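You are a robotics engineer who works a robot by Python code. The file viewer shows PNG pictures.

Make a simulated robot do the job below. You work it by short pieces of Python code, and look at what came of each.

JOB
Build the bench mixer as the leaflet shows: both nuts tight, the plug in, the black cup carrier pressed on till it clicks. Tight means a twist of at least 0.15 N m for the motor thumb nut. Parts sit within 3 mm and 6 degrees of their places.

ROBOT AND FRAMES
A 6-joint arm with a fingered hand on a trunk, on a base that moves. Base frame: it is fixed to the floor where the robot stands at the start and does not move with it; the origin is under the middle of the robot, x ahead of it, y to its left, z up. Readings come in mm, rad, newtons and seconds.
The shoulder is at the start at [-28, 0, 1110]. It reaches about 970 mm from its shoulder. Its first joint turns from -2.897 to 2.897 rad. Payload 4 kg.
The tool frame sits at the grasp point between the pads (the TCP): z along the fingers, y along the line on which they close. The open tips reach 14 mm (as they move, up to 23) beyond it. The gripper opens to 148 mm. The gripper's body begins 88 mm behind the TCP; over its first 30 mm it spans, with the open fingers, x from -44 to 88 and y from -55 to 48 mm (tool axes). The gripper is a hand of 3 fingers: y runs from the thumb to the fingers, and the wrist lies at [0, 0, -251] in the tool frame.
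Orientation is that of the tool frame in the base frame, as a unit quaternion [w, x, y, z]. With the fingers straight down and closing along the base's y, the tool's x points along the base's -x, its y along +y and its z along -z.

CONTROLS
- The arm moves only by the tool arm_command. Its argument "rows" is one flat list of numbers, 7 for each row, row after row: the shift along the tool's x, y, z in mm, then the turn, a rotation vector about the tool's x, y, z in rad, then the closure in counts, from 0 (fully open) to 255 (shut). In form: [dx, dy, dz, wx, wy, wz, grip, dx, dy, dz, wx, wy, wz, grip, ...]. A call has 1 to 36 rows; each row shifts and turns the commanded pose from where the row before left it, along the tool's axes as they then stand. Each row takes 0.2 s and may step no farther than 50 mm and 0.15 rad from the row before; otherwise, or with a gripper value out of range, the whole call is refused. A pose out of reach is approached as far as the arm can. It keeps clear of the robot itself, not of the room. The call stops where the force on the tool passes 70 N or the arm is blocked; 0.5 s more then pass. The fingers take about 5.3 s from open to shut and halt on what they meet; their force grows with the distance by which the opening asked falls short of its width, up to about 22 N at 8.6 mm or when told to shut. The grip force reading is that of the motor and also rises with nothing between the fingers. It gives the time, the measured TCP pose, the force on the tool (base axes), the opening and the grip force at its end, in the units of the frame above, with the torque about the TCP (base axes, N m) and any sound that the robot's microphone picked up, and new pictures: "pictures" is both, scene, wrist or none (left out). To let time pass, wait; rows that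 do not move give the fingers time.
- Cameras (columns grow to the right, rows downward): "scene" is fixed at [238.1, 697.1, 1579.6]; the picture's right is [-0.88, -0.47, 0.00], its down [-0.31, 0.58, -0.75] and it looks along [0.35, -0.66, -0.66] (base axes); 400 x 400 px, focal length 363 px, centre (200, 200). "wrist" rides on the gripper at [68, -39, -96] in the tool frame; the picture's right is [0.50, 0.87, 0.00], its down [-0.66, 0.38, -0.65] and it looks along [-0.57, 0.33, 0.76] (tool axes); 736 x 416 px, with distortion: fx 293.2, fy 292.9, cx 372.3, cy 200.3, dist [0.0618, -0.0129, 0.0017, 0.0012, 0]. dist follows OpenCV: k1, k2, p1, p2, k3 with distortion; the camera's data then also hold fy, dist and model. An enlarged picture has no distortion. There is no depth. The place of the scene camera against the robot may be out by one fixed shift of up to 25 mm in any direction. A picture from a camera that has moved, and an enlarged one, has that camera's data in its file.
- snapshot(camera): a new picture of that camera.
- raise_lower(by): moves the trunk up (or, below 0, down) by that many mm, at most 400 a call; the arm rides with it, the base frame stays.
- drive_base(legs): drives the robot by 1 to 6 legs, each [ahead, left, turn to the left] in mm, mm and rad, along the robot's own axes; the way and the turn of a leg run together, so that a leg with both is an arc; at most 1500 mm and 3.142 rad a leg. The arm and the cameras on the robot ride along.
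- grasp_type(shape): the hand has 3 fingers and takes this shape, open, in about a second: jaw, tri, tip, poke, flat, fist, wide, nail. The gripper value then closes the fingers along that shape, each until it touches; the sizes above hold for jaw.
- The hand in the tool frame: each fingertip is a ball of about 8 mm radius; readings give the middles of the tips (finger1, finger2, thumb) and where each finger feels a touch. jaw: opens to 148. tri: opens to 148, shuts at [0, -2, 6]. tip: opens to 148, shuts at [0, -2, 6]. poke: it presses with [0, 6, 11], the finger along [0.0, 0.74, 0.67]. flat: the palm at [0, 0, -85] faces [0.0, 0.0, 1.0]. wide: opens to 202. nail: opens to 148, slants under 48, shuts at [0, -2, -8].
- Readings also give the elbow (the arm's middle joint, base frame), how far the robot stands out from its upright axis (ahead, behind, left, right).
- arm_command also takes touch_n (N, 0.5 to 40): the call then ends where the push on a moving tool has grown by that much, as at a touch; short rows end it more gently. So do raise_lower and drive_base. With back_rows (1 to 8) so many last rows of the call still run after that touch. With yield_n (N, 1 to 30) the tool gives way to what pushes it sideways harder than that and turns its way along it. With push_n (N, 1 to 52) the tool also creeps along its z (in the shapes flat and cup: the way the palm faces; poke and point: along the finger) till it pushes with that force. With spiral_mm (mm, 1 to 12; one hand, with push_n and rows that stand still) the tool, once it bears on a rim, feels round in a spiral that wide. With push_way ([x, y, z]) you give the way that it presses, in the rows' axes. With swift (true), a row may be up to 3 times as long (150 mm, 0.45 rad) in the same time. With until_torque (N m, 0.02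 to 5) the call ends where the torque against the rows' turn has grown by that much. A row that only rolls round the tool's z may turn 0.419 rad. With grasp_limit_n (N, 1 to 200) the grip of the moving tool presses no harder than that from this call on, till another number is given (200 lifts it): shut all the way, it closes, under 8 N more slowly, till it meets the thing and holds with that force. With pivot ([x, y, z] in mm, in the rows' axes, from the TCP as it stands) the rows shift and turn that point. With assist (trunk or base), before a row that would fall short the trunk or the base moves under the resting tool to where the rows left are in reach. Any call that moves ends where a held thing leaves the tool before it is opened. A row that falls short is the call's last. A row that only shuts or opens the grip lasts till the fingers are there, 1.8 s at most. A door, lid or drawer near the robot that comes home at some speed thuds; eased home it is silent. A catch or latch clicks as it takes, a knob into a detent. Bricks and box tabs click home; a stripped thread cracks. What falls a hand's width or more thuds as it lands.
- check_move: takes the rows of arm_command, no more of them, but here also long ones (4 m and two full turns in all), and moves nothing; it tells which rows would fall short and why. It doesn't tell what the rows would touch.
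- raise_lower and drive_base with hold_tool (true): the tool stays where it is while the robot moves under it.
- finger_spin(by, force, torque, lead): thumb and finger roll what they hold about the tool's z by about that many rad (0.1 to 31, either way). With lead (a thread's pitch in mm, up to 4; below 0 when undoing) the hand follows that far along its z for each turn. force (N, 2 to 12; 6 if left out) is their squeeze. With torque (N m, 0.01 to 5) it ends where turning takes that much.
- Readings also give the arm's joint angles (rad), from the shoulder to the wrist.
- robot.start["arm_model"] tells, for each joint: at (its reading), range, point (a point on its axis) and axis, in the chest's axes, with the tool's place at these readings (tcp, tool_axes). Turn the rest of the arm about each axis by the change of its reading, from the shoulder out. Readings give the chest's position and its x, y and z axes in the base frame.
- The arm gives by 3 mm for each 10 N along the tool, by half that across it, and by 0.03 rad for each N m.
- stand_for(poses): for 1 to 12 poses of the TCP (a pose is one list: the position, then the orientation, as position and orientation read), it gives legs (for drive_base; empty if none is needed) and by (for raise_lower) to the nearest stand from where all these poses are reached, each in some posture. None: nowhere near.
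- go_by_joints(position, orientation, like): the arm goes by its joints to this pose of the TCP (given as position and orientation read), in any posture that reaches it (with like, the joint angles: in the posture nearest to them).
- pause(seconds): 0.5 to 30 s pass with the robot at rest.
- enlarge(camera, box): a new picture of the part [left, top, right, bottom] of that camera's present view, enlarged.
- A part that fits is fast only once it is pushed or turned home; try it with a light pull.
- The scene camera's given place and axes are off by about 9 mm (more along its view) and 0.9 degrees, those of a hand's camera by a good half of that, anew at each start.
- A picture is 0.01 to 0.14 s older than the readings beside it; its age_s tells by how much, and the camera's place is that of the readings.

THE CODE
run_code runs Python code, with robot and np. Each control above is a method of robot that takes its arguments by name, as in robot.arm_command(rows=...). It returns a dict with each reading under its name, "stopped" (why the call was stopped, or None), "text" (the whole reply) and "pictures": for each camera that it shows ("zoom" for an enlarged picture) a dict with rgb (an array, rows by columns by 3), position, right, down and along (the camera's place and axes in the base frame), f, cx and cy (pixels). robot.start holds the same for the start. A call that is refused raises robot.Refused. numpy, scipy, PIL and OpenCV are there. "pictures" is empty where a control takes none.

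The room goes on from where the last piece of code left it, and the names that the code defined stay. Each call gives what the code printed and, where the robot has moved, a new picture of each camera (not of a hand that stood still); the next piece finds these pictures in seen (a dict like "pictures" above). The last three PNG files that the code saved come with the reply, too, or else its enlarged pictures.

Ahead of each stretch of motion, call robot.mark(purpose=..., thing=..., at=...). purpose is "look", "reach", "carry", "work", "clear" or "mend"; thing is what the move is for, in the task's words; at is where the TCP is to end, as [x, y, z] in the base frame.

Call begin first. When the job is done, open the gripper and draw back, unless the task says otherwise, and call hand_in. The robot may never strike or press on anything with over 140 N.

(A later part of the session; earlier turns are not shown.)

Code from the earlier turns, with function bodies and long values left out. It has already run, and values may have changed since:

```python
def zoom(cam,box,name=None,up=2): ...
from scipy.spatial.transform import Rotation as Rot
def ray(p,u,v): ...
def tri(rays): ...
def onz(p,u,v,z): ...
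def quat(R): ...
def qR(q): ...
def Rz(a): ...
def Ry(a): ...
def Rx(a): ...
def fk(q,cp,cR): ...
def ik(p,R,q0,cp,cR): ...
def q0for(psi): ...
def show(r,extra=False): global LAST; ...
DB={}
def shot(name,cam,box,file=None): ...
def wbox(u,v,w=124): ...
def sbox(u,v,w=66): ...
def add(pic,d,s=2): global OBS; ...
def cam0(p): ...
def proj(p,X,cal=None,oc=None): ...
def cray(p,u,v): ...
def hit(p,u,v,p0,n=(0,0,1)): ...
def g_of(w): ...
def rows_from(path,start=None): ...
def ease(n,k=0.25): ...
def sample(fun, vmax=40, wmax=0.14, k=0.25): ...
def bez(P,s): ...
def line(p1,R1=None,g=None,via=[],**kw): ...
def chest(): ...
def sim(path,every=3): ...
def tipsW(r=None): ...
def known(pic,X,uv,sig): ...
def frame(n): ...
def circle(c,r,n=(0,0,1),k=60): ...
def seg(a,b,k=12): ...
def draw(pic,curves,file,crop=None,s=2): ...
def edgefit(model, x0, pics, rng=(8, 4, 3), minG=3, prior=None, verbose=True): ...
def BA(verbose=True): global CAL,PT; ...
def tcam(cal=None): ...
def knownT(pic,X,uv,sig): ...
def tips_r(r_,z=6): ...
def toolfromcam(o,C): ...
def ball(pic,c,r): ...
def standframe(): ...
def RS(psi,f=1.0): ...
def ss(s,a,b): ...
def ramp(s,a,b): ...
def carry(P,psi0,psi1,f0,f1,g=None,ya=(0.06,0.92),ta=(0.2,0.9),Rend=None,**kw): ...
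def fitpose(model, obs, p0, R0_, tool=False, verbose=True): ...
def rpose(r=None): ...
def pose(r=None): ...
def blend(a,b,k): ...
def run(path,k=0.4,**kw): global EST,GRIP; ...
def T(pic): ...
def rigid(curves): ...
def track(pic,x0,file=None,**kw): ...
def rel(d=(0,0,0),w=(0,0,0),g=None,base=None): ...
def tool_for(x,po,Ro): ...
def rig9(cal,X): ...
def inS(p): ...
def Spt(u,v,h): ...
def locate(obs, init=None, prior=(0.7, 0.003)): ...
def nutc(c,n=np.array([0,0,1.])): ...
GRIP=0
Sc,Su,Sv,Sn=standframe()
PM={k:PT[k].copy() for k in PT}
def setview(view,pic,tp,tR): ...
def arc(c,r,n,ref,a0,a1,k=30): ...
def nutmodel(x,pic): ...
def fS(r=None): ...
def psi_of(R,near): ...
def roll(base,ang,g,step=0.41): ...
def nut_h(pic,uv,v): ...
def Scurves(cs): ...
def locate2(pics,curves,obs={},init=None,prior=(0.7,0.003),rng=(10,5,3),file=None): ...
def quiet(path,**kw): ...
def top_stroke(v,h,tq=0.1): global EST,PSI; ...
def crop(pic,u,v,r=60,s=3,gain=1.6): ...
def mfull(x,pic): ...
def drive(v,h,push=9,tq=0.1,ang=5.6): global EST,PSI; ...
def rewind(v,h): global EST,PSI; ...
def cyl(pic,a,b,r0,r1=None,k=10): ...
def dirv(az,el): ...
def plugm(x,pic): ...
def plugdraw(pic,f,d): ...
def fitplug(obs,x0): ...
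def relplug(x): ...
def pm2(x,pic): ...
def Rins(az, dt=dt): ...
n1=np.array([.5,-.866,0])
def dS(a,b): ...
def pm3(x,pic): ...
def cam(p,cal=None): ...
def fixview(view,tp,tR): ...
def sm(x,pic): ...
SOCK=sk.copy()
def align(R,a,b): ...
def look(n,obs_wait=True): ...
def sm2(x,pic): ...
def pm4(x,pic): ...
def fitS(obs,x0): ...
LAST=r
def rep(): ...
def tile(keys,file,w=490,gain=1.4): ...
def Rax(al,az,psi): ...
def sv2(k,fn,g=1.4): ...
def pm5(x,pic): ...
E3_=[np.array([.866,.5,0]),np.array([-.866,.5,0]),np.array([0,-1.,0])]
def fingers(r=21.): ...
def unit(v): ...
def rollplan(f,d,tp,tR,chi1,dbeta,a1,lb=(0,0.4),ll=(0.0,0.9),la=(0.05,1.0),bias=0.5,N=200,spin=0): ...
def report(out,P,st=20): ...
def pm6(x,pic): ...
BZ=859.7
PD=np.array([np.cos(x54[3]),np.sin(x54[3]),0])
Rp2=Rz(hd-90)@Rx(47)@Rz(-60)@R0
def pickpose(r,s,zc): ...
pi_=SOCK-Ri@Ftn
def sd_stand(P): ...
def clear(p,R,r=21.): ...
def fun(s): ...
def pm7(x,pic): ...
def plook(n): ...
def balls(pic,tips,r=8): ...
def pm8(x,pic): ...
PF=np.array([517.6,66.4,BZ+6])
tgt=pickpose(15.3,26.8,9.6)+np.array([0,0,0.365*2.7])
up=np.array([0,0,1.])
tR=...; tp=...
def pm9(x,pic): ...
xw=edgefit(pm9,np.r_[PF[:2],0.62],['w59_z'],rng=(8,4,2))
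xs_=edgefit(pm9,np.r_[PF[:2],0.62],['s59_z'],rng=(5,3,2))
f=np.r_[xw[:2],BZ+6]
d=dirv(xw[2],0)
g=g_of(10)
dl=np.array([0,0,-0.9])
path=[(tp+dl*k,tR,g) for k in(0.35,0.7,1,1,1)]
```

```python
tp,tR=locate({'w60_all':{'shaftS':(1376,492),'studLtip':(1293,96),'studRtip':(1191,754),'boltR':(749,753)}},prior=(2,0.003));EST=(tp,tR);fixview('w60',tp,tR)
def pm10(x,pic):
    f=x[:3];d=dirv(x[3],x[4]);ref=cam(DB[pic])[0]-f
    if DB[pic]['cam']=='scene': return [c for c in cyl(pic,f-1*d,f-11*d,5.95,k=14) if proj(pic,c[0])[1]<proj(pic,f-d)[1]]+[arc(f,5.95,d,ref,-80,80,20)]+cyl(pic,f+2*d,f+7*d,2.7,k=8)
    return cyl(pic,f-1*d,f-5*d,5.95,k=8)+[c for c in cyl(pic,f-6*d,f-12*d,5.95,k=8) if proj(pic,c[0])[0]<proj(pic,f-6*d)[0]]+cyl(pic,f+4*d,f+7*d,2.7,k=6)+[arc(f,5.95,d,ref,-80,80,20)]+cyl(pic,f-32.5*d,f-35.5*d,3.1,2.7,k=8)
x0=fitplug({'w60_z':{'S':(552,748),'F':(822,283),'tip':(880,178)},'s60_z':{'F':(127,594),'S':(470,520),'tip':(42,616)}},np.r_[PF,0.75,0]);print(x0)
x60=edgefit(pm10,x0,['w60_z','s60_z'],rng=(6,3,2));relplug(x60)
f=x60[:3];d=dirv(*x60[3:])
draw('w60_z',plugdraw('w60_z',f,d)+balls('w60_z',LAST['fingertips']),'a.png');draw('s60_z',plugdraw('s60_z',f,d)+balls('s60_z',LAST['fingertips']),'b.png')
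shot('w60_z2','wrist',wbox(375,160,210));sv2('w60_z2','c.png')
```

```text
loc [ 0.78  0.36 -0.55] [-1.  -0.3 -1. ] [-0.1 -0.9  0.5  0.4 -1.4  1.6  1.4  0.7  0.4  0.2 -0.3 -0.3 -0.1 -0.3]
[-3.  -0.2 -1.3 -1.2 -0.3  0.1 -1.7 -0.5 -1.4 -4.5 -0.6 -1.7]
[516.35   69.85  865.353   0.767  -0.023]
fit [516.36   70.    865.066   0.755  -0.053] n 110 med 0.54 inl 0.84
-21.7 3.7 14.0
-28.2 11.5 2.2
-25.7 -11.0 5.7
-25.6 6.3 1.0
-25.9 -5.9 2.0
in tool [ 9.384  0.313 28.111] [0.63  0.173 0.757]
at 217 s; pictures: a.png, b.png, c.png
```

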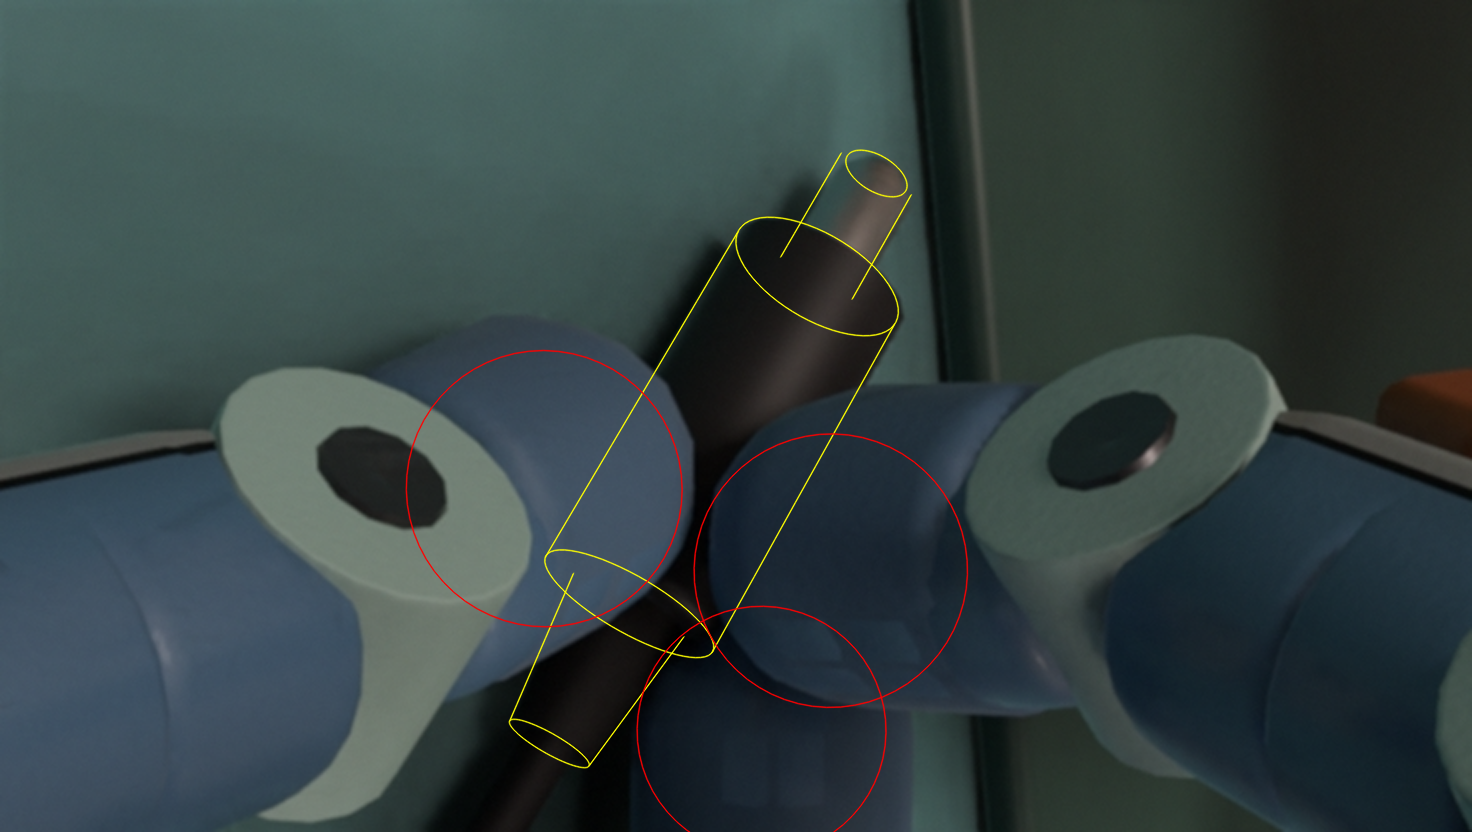

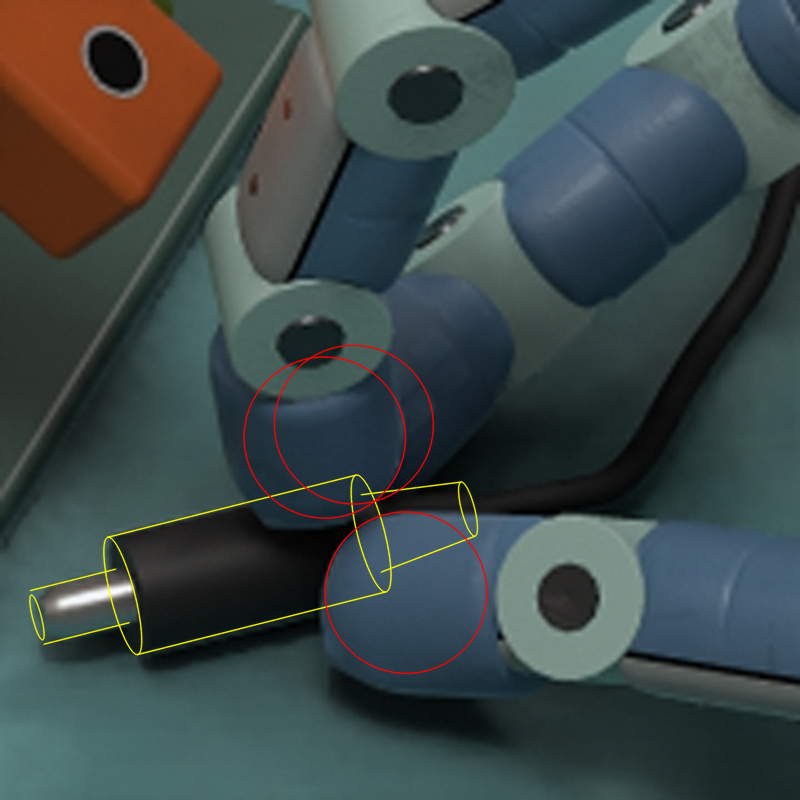

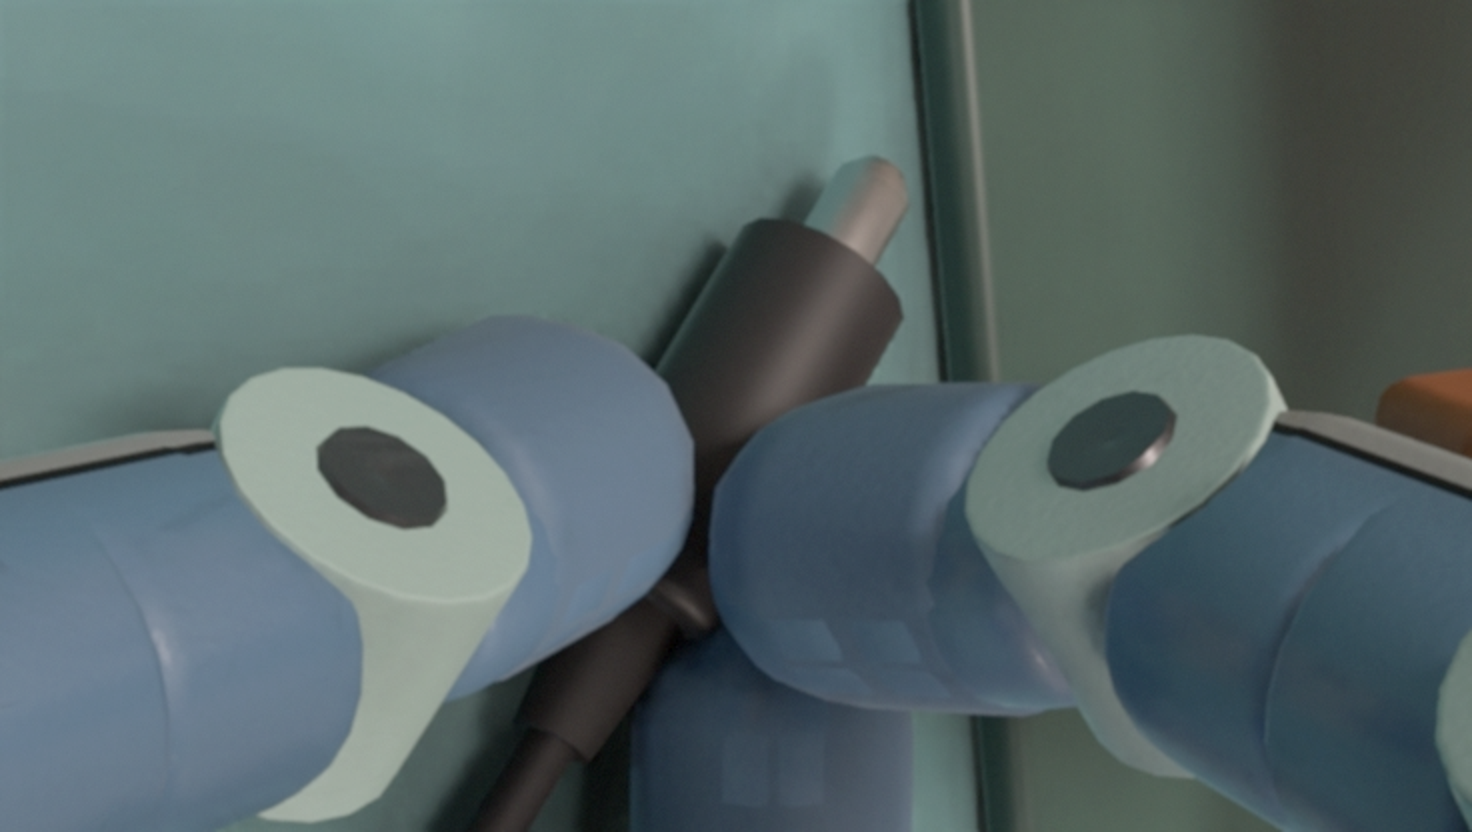

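```python
robot.mark(purpose='carry',thing='plug',at=[float(v) for v in pi_])
p1=tp+np.array([-10,-3,14.])
path=line(p1,tR,via=[tp+np.array([-2,-1,6.])],vmax=6)
r=run(path,k=0.1)
shot('w61_z','wrist',wbox(375,160,210));shot('s61_z','scene',sbox(235,213,30));shot('w61_all','wrist',[200,0,736,303],'c.png');fixview('w61',*pose());sv2('w61_z','a.png');sv2('s61_z','b.png')
```

```text
time_s: 218.2
position: [487.5, 48.7, 892.3]
orientation: [-0.011, 0.779, 0.482, 0.402]
wrist_force: [0.0, 0.4, -0.2]
torque: [0.02, 0.0, 0.0]
gripper_width: 13.3
grasp_force: 4.8
fingertips: [[5.0, 2.9, 2.5], [-9.9, 5.8, 5.0], [0.3, -13.6, 4.9]]
touch: [-, [-8.5, -0.1, 7.6], [-4.3, -8.5, 7.8]]
joint angles: [0.009, 0.419, 0.0, 2.513, 2.513, 0.775, -2.046]
joints allow a turn about the tool's z of: [5.061, -0.873]
stopped: None
err [ 0.5 -0.1  0.1] [ 2.7 -5.1 -5.7]
at 218 s; pictures: scene, wrist, c.png, a.png, b.png
```

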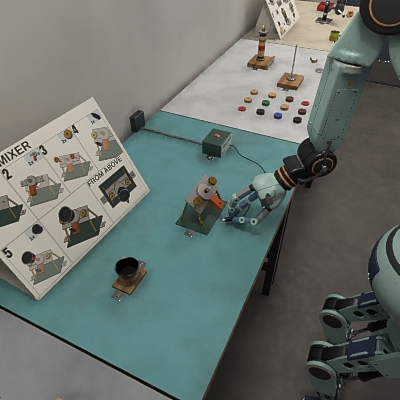

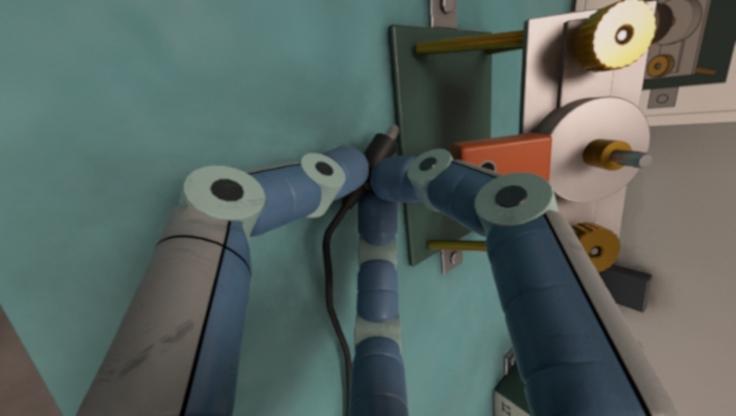

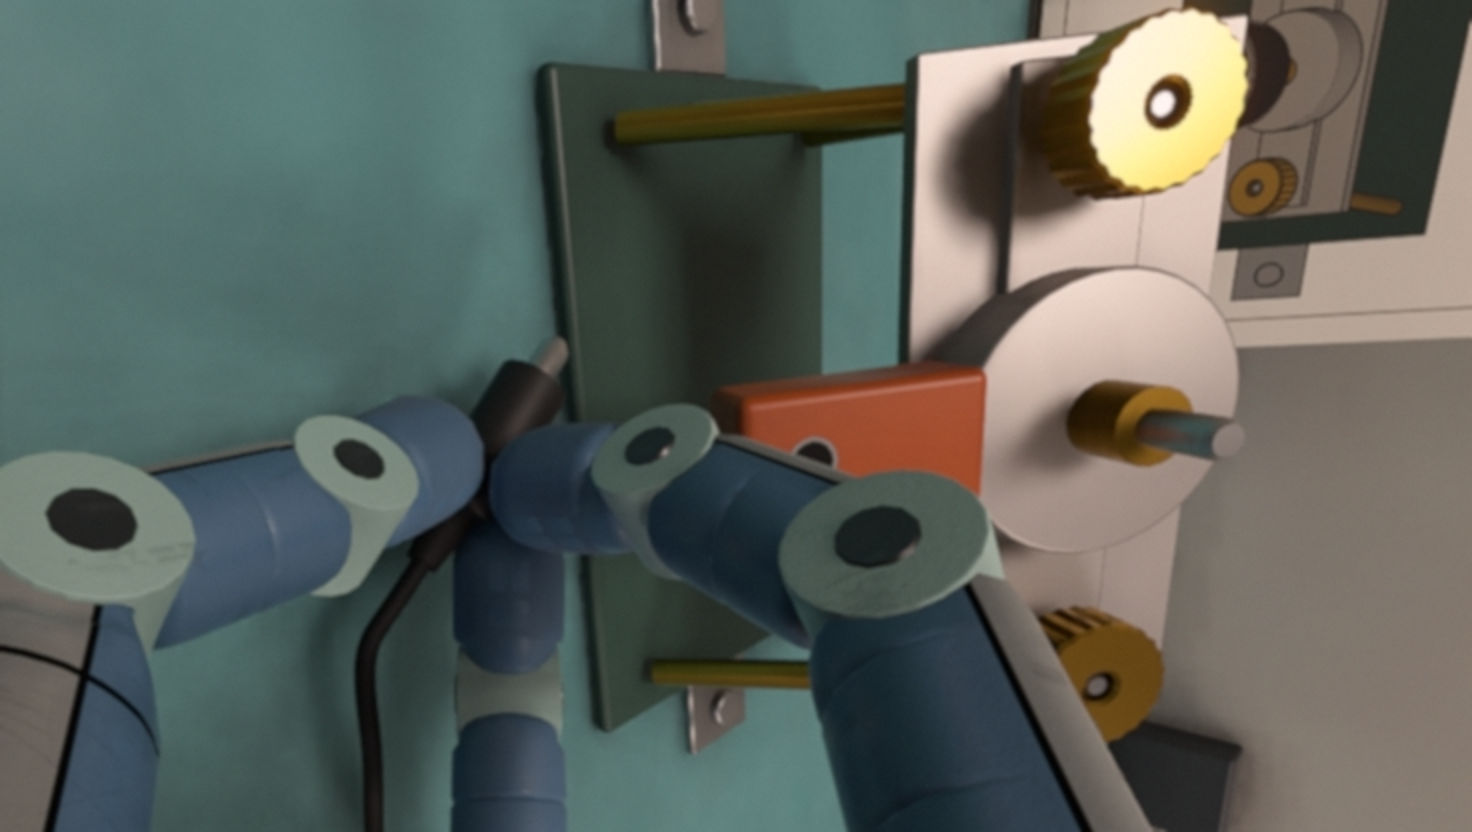

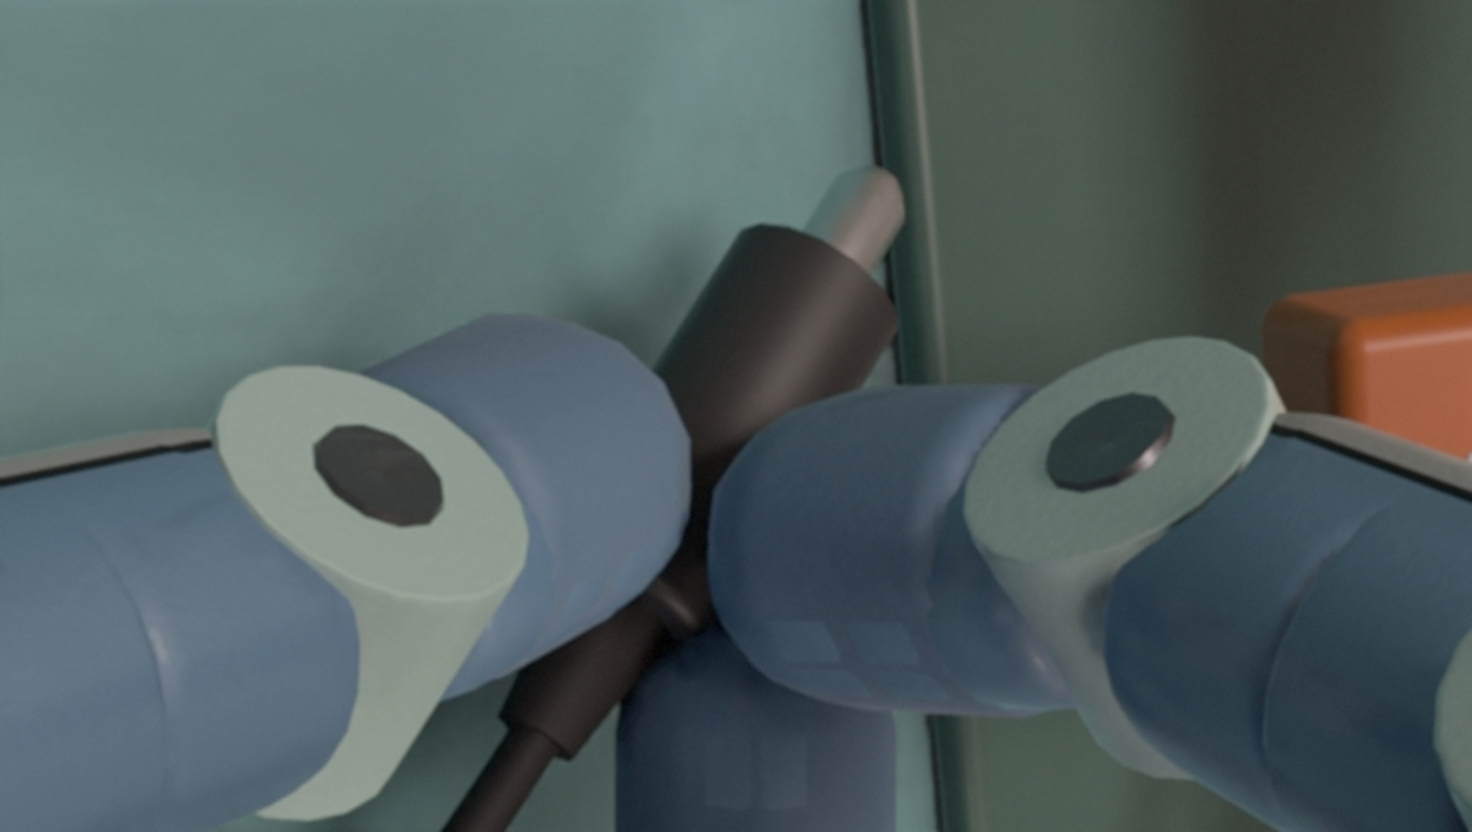

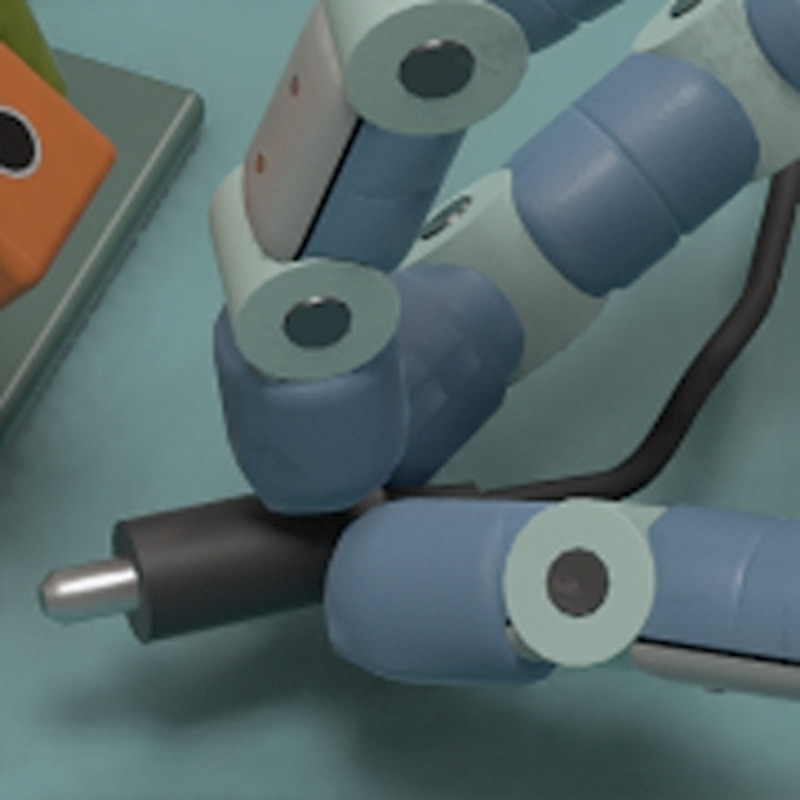

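```python
tp,tR=locate({'w61_all':{'shaftS':(1228,438),'studLtip':(1163,103),'studRtip':(1099,685),'boltR':(723,707),'sockS':(815,458)}},prior=(2,0.003));EST=(tp,tR);fixview('w61',tp,tR)
def pm11(x,pic):
    f=x[:3];d=dirv(x[3],x[4]);ref=cam(DB[pic])[0]-f
    if DB[pic]['cam']=='scene': return cyl(pic,f-1*d,f-11*d,6,k=14)+[arc(f,6,d,-ref,-85,-45,10),arc(f,6,d,-ref,45,85,10)]+cyl(pic,f+2*d,f+7*d,2.7,k=8)
    return pm10(x,pic)
x0=fitplug({'w61_z':{'S':(538,737),'F':(815,289),'tip':(878,188)},'s61_z':{'F':(132,581),'tip':(43,599)}},x60);print(x0)
x61=edgefit(pm11,x0,['w61_z','s61_z'],rng=(6,3,2));relplug(x61)
f=x61[:3];d=dirv(*x61[3:])
draw('w61_z',plugdraw('w61_z',f,d)+balls('w61_z',LAST['fingertips']),'a.png');draw('s61_z',plugdraw('s61_z',f,d)+balls('s61_z',LAST['fingertips']),'b.png')
Ft=tR.T@(f-tp);dt=tR.T@d;Tt=Ft+8.7*dt
FG=[[np.array(LAST['fingertips'][0]),E3_[0]*24+[0,0,-10],E3_[0]*41+[0,0,-39],E3_[0]*40+[0,0,-88]],
    [np.array(LAST['fingertips'][1]),E3_[1]*30+[0,0,-9],E3_[1]*45+[0,0,-39],E3_[1]*40+[0,0,-88]],
    [np.array(LAST['fingertips'][2]),E3_[2]*25+[0,0,-13],E3_[2]*47+[0,0,-39],E3_[2]*40+[0,0,-88]]]
def clear2(p,R):
    Fs=[np.vstack([np.linspace(p+R@x,p+R@y,10) for x,y in zip(F,F[1:])]) for F in FG]
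    pl=[sd_stand([p+R@(Ft+s*dt)])[0]-rr for s,rr in[(8,2.7),(4,2.7),(-3,6.5),(-13,6),(-23,6)]]
    return [round(float(sd_stand(x).min()-9),1) for x in Fs],'plug',round(float(min(pl)),1)
for az in(-130,-140,-150,-160):
    R=Rins(az,dt);print(az,clear2(SOCK-3*Sn-R@Ft,R),(-R[:,2]).round(2),np.degrees(Rot.from_matrix(tR.T@R).magnitude()).round(0))
R1=Rins(-145,dt);t0=tp+tR@Tt;t1=SOCK+7*Sn;w=Rot.from_matrix(tR.T@R1).as_rotvec()
def fun(s):
    R=tR@Rot.from_rotvec(w*ss(s,0.05,0.95)).as_matrix()
    return bez([t0,t0+np.array([-12,-3,22.]),t1+18*Sn+np.array([-6,3,0.]),t1],s)-R@Tt,R,GRIP
path=sample(fun,vmax=14,wmax=0.11);print(len(path));sim(path,2)
for p,R,g in path: print(p.round(0),clear2(p,R))
print(robot.check_move(rows=rows_from(path))['text'])
```

```text
loc [-0.41 -0.4   1.13] [-0.4 -0.5  0.1] [ 0.3 -0.2  0.1  0.  -1.9 -0.1  1.   0.4 -0.5  0.7 -0.2 -0.2  0.6 -0.1 -0.2  0. ]
[-0.3  0.3  0.6 -1.3 -0.9  0.8 -1.3 -0.6  0.8 -0.2]
[506.379  65.984 879.746   0.714  -0.058]
fit [506.253  66.13  879.595   0.738  -0.031] n 132 med 0.5 inl 0.83
-21.3 3.4 15.2
-28.3 10.6 3.6
-25.7 -11.0 6.7
-26.6 4.5 1.6
-25.5 -4.8 2.6
in tool [ 8.696  0.495 28.498] [0.637 0.197 0.745]
-130 ([9.8, 16.6, 13.9], 'plug', -6.3) [-0.07 -0.51  0.86] 99.0
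-140 ([9.6, 16.6, 13.9], 'plug', -6.3) [-0.   -0.43  0.9 ] 92.0
-150 ([9.3, 16.6, 13.9], 'plug', -6.3) [ 0.05 -0.33  0.94] 85.0
-160 ([8.6, 16.6, 13.9], 'plug', -6.3) [ 0.08 -0.23  0.97] 79.0
19
0 [485.  48. 896.] [ 0.01  0.4   0.    2.52  2.5   0.76 -2.04] 0.0 0.05 0.02
1 [483.  47. 902.] [ 0.01  0.38  0.    2.52  2.49  0.73 -1.99] 0.0 0.04 0.04
2 [481.  47. 908.] [-0.    0.33  0.    2.52  2.47  0.66 -1.89] 0.0 0.05 0.1
3 [480.  47. 914.] [-0.02  0.29  0.    2.5   2.43  0.57 -1.75] 0.0 0.06 0.14
4 [480.  47. 920.] [-0.04  0.26  0.    2.48  2.35  0.47 -1.56] 0.0 0.09 0.19
6 [480.  48. 930.] [-0.06  0.21  0.    2.41  2.    0.32 -0.99] 0.0 0.15 0.32
8 [482.  48. 939.] [-0.07  0.19  0.    2.33  1.33  0.28 -0.14] 0.0 0.24 0.45
10 [485.  48. 947.] [-0.06  0.2   0.    2.24  0.84  0.38  0.53] 0.0 0.33 0.29
12 [490.  47. 953.] [-0.05  0.23  0.    2.13  0.63  0.53  0.91] 0.0 0.43 0.16
14 [496.  46. 959.] [-0.03  0.28  0.    2.03  0.56  0.69  1.15] 0.0 0.54 0.11
16 [503.  44. 962.] [-0.    0.32  0.    1.94  0.54  0.81  1.3 ] 0.0 0.63 0.06
18 [510.  43. 959.] [0.01 0.36 0.   1.9  0.54 0.85 1.33] 0.0 0.67 0.01
[485.  48. 896.] ([17.7, 27.9, 38.2], 'plug', 22.7)
[483.  47. 902.] ([20.3, 26.8, 37.5], 'plug', 20.7)
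[481.  47. 908.] ([22.2, 26.6, 36.8], 'plug', 18.6)
[480.  47. 914.] ([23.7, 27.2, 36.5], 'plug', 16.3)
[480.  47. 920.] ([25.3, 28.3, 36.5], 'plug', 14.1)
[480.  47. 925.] ([26.7, 29.7, 36.7], 'plug', 12.0)
[480.  48. 930.] ([28.1, 31.2, 37.0], 'plug', 10.5)
[481.  48. 934.] ([29.6, 32.8, 37.6], 'plug', 9.7)
[482.  48. 939.] ([31.0, 34.3, 38.2], 'plug', 9.4)
[483.  48. 943.] ([32.5, 35.9, 38.9], 'plug', 9.7)
[485.  48. 947.] ([33.9, 37.4, 39.7], 'plug', 10.2)
[487.  48. 950.] ([35.2, 38.8, 40.5], 'plug', 11.0)
[490.  47. 953.] ([36.2, 40.1, 41.3], 'plug', 11.8)
[493.  47. 956.] ([36.8, 41.1, 41.9], 'plug', 12.6)
[496.  46. 959.] ([35.6, 41.9, 41.8], 'plug', 12.9)
[499.  45. 961.] ([34.0, 42.1, 41.0], 'plug', 12.6)
[503.  44. 962.] ([32.5, 41.3, 39.3], 'plug', 11.5)
[507.  43. 961.] ([30.2, 38.4, 35.8], 'plug', 8.4)
[510.  43. 959.] ([27.9, 35.3, 32.6], 'plug', 5.2)
every row is in reach
fingertips at the last pose, as now bent (base frame): [[515.0, 40.0, 955.0], [499.0, 40.0, 952.0], [512.0, 56.0, 959.0]]
at 218 s; pictures: scene, wrist, a.png, b.png
```

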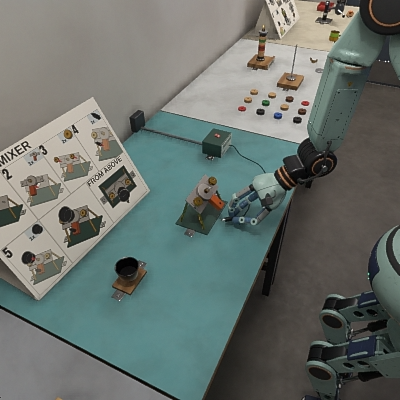

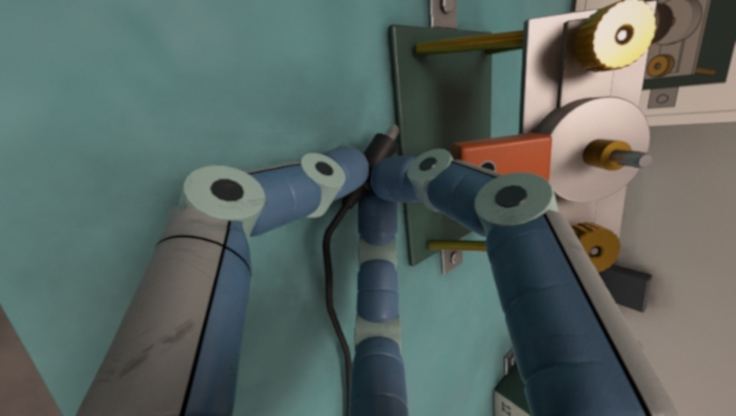

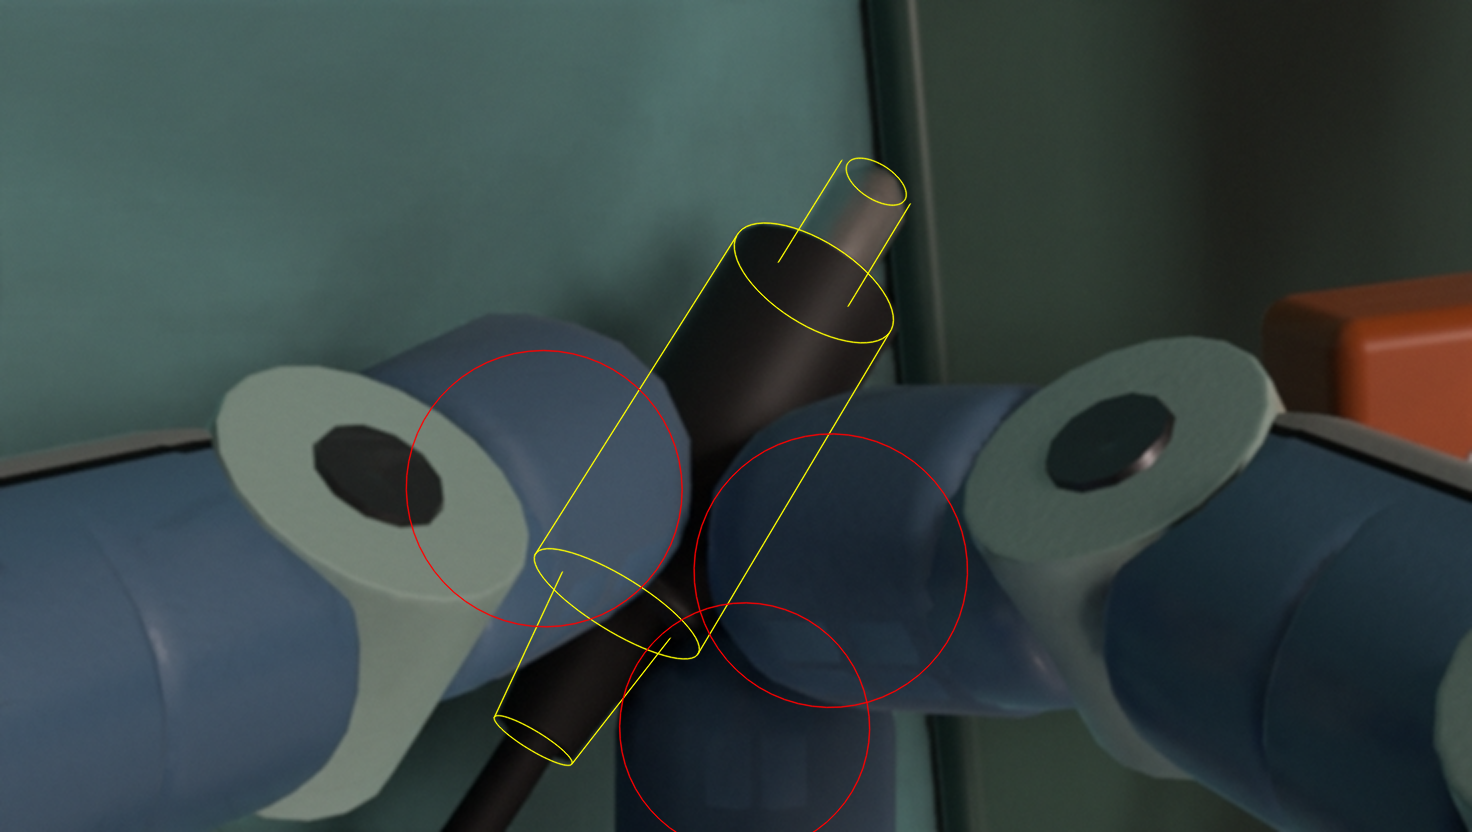

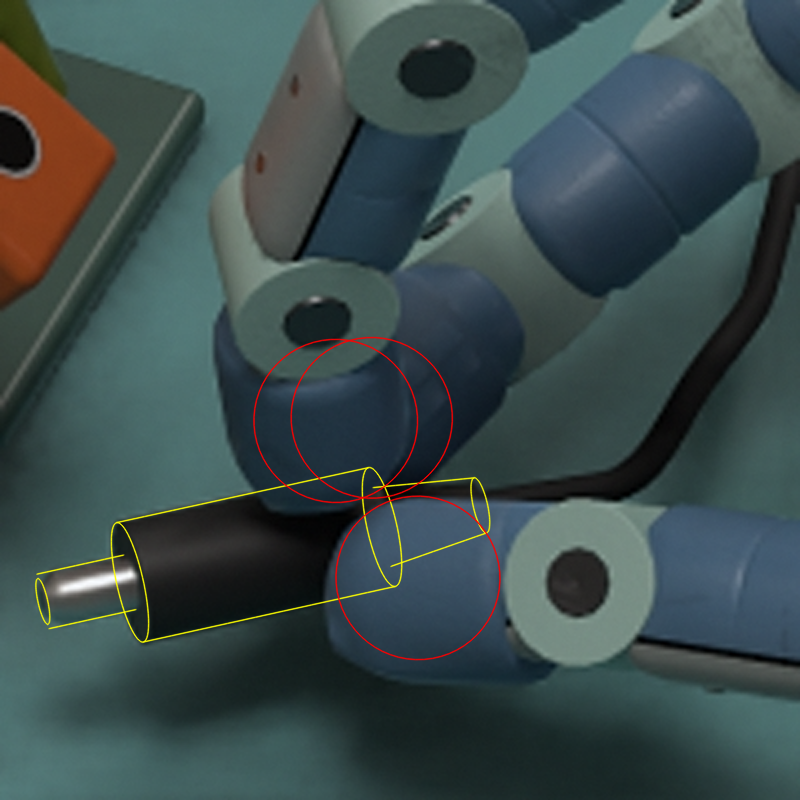

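```python
robot.mark(purpose='carry',thing='plug',at=[float(v) for v in SOCK-R1@Ft])
r=run(path,k=0.2)
def look(n):
    shot(f'w{n}_z','wrist',wbox(380,160,210));shot(f's{n}_z','scene',sbox(224,199,30));shot(f'w{n}_all','wrist',[150,0,720,322],'c.png');fixview(f'w{n}',*pose());sv2(f'w{n}_z','a.png');sv2(f's{n}_z','b.png')
    print({k:tuple((proj(f'w{n}_all',PM[k])*2).round(0).tolist()) for k in['sockS','shaftS','studRtip','studLtip','boltR','plateBR','baseR']})
look(62)
```

```text
time_s: 222.2
position: [506.8, 43.0, 960.5]
orientation: [-0.194, 0.978, -0.071, -0.022]
wrist_force: [0.0, -0.3, -0.3]
torque: [0.0, 0.0, -0.01]
gripper_width: 10.5
grasp_force: 0.0
fingertips: [[11.2, 6.0, 5.2], [-11.5, 5.9, 5.9], [0.1, -13.0, 6.6]]
joint angles: [0.005, 0.344, 0.0, 1.915, 0.545, 0.834, 1.319]
joints allow a turn about the tool's z of: [1.571, -4.189]
stopped in row 18: the held thing left the tool; the commanded pose is now the measured one
stopped: stopped in row 18: the held thing left the tool; the commanded pose is now the measured one
err [-3.3  0.3  1.7] [ 0.8 -9.9  4.5]
{'sockS': (677.0, 279.0), 'shaftS': (683.0, 139.0), 'studRtip': (1100.0, 203.0), 'studLtip': (443.0, -112.0), 'boltR': (1248.0, 165.0), 'plateBR': (1094.0, 281.0), 'baseR': (1022.0, 331.0)}
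at 222 s; pictures: scene, wrist, c.png, a.png, b.png
```

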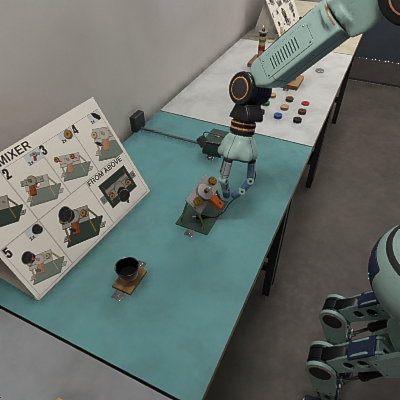

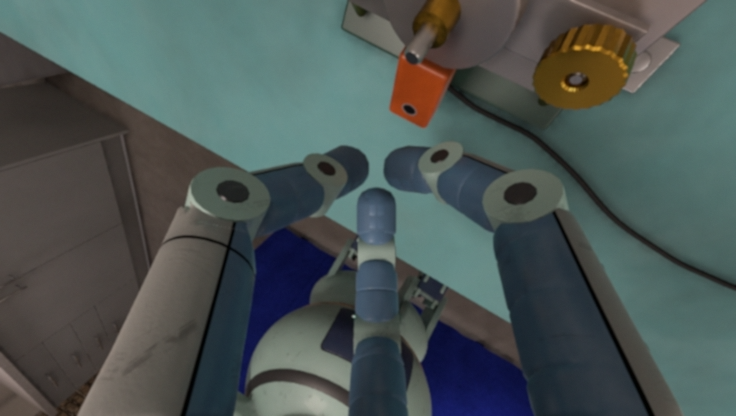

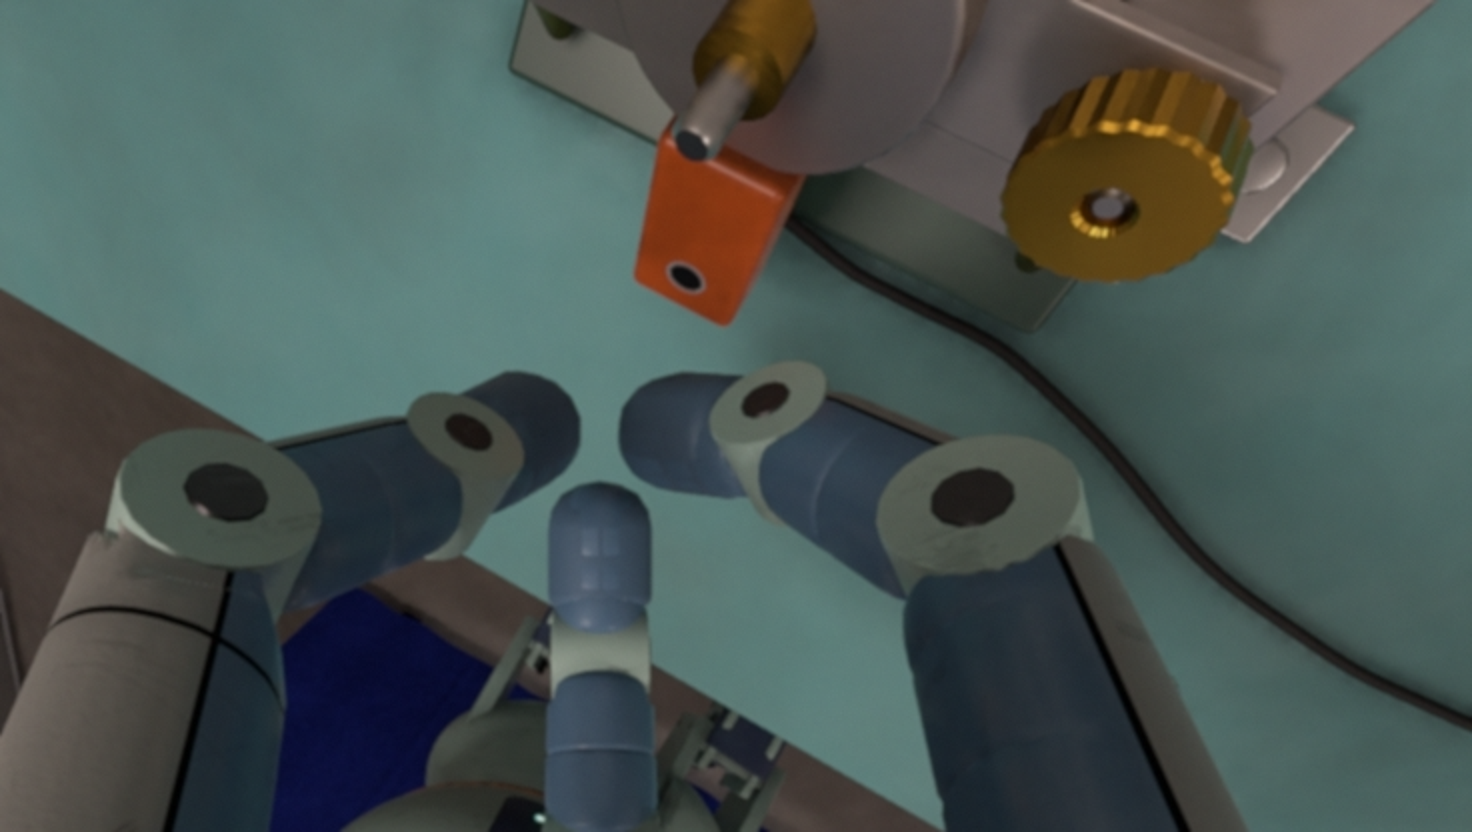

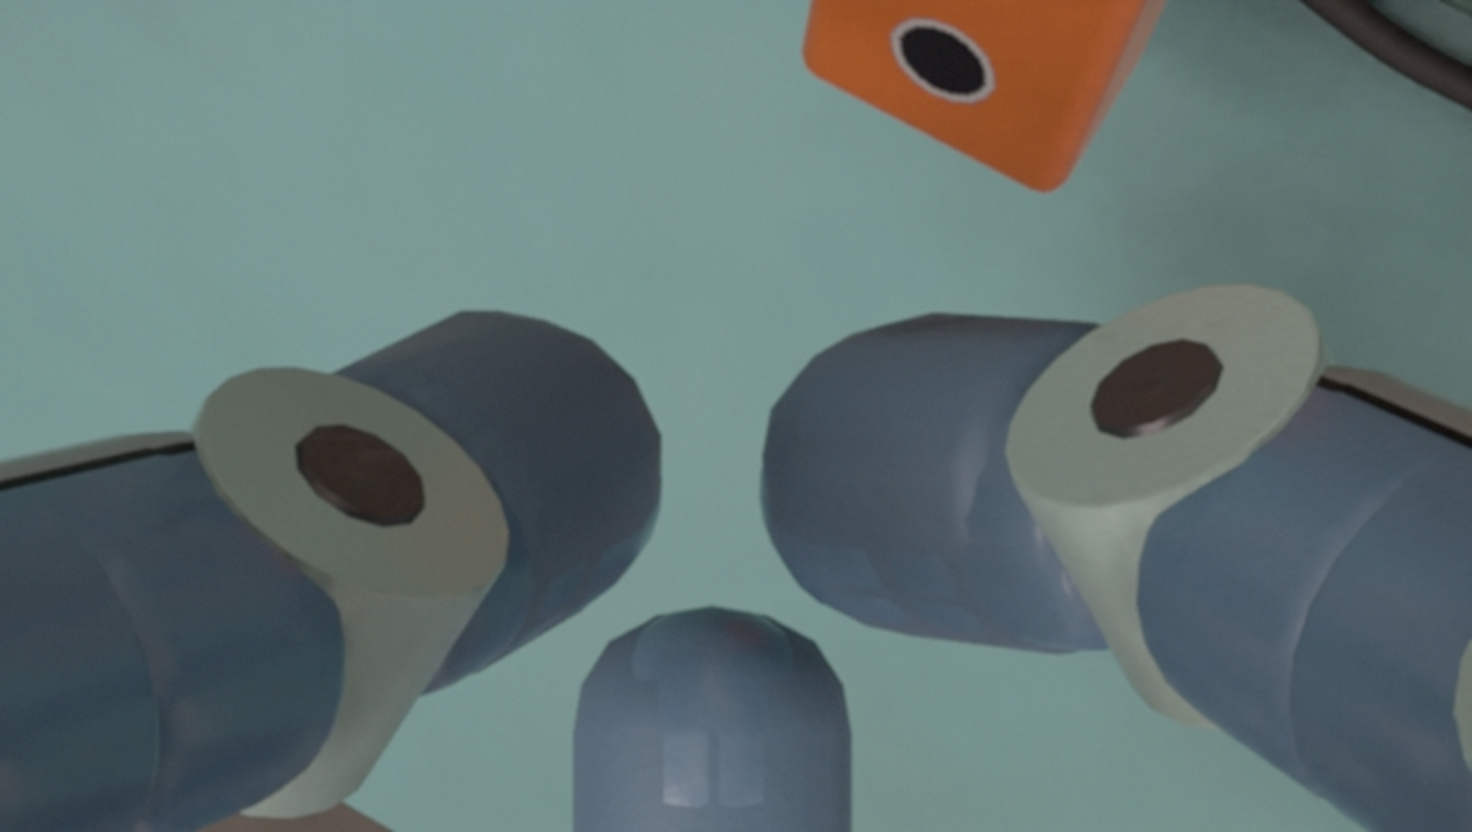

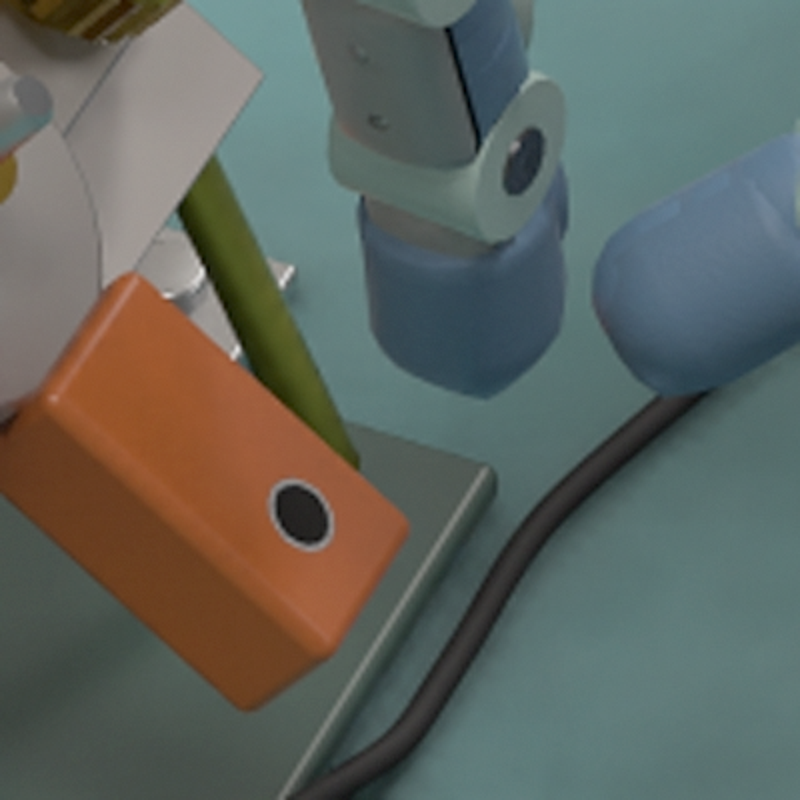

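```python
shot('s63_all','scene',sbox(215,200,110),'a.png');shot('s63_z','scene',sbox(207,215,36));sv2('s63_z','b.png',1.6)
```

```text
at 222 s; pictures: a.png, b.png
```

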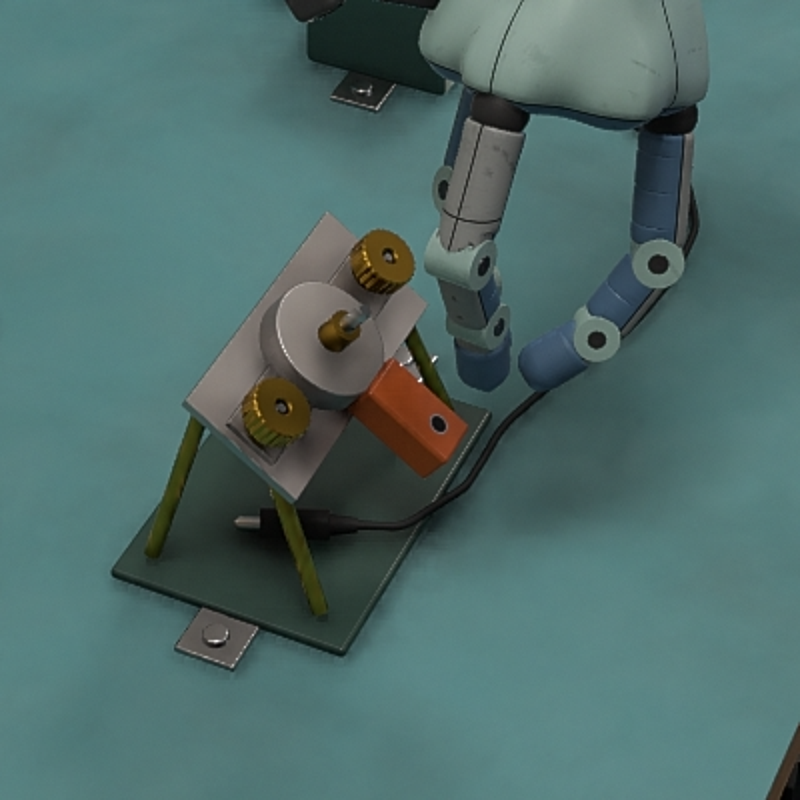

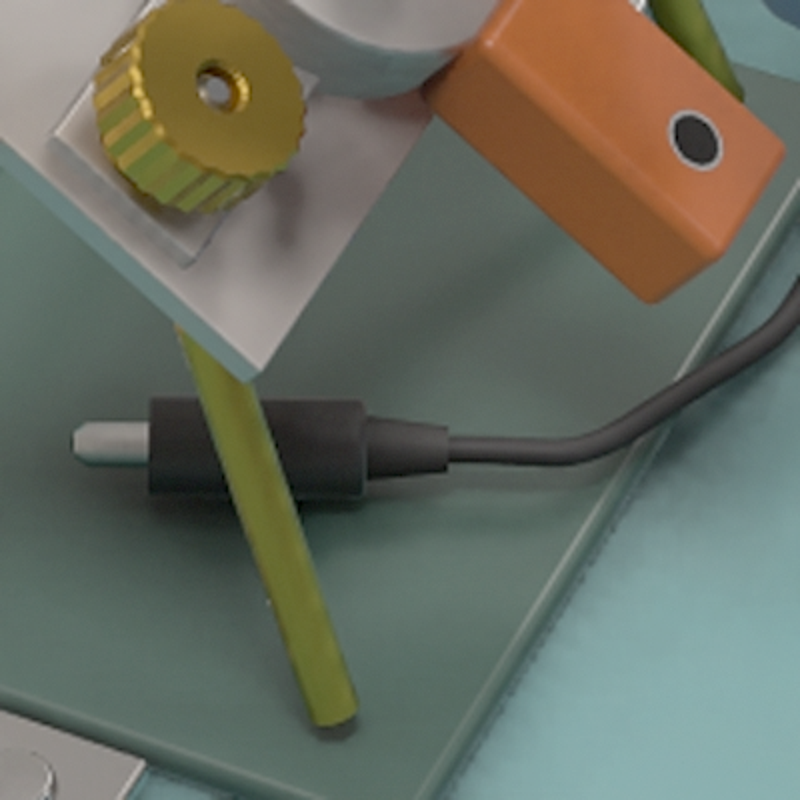

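```python
tp,tR=locate({'w62_all':{'shaftS':(692,145),'studRtip':(1107,206),'sockS':(686,277),'baseR':(1034,334),'baseL':(509,70)}},prior=(2,0.005));EST=(tp,tR)
shot('w62_c1','wrist',[420,60,620,173]);shot('w62_c2','wrist',[480,130,736,310]);shot('s63_c1','scene',sbox(224,205,40));shot('s63_c2','scene',sbox(240,170,70));fixview('w62',tp,tR)
sv2('w62_c1','a.png');sv2('s63_c1','b.png');sv2('s63_c2','c.png')
```

```text
loc [-0.29  1.7  -1.49] [-1.3  1.5 -3.9] [-0.4 -0.3  4.1  0.7 -0.8  1.8 -2.9 -0.5  6.9  0.1 -0.1  0.9 -0.7 -0.3  0.3 -0.8]
at 222 s; pictures: a.png, b.png, c.png
```

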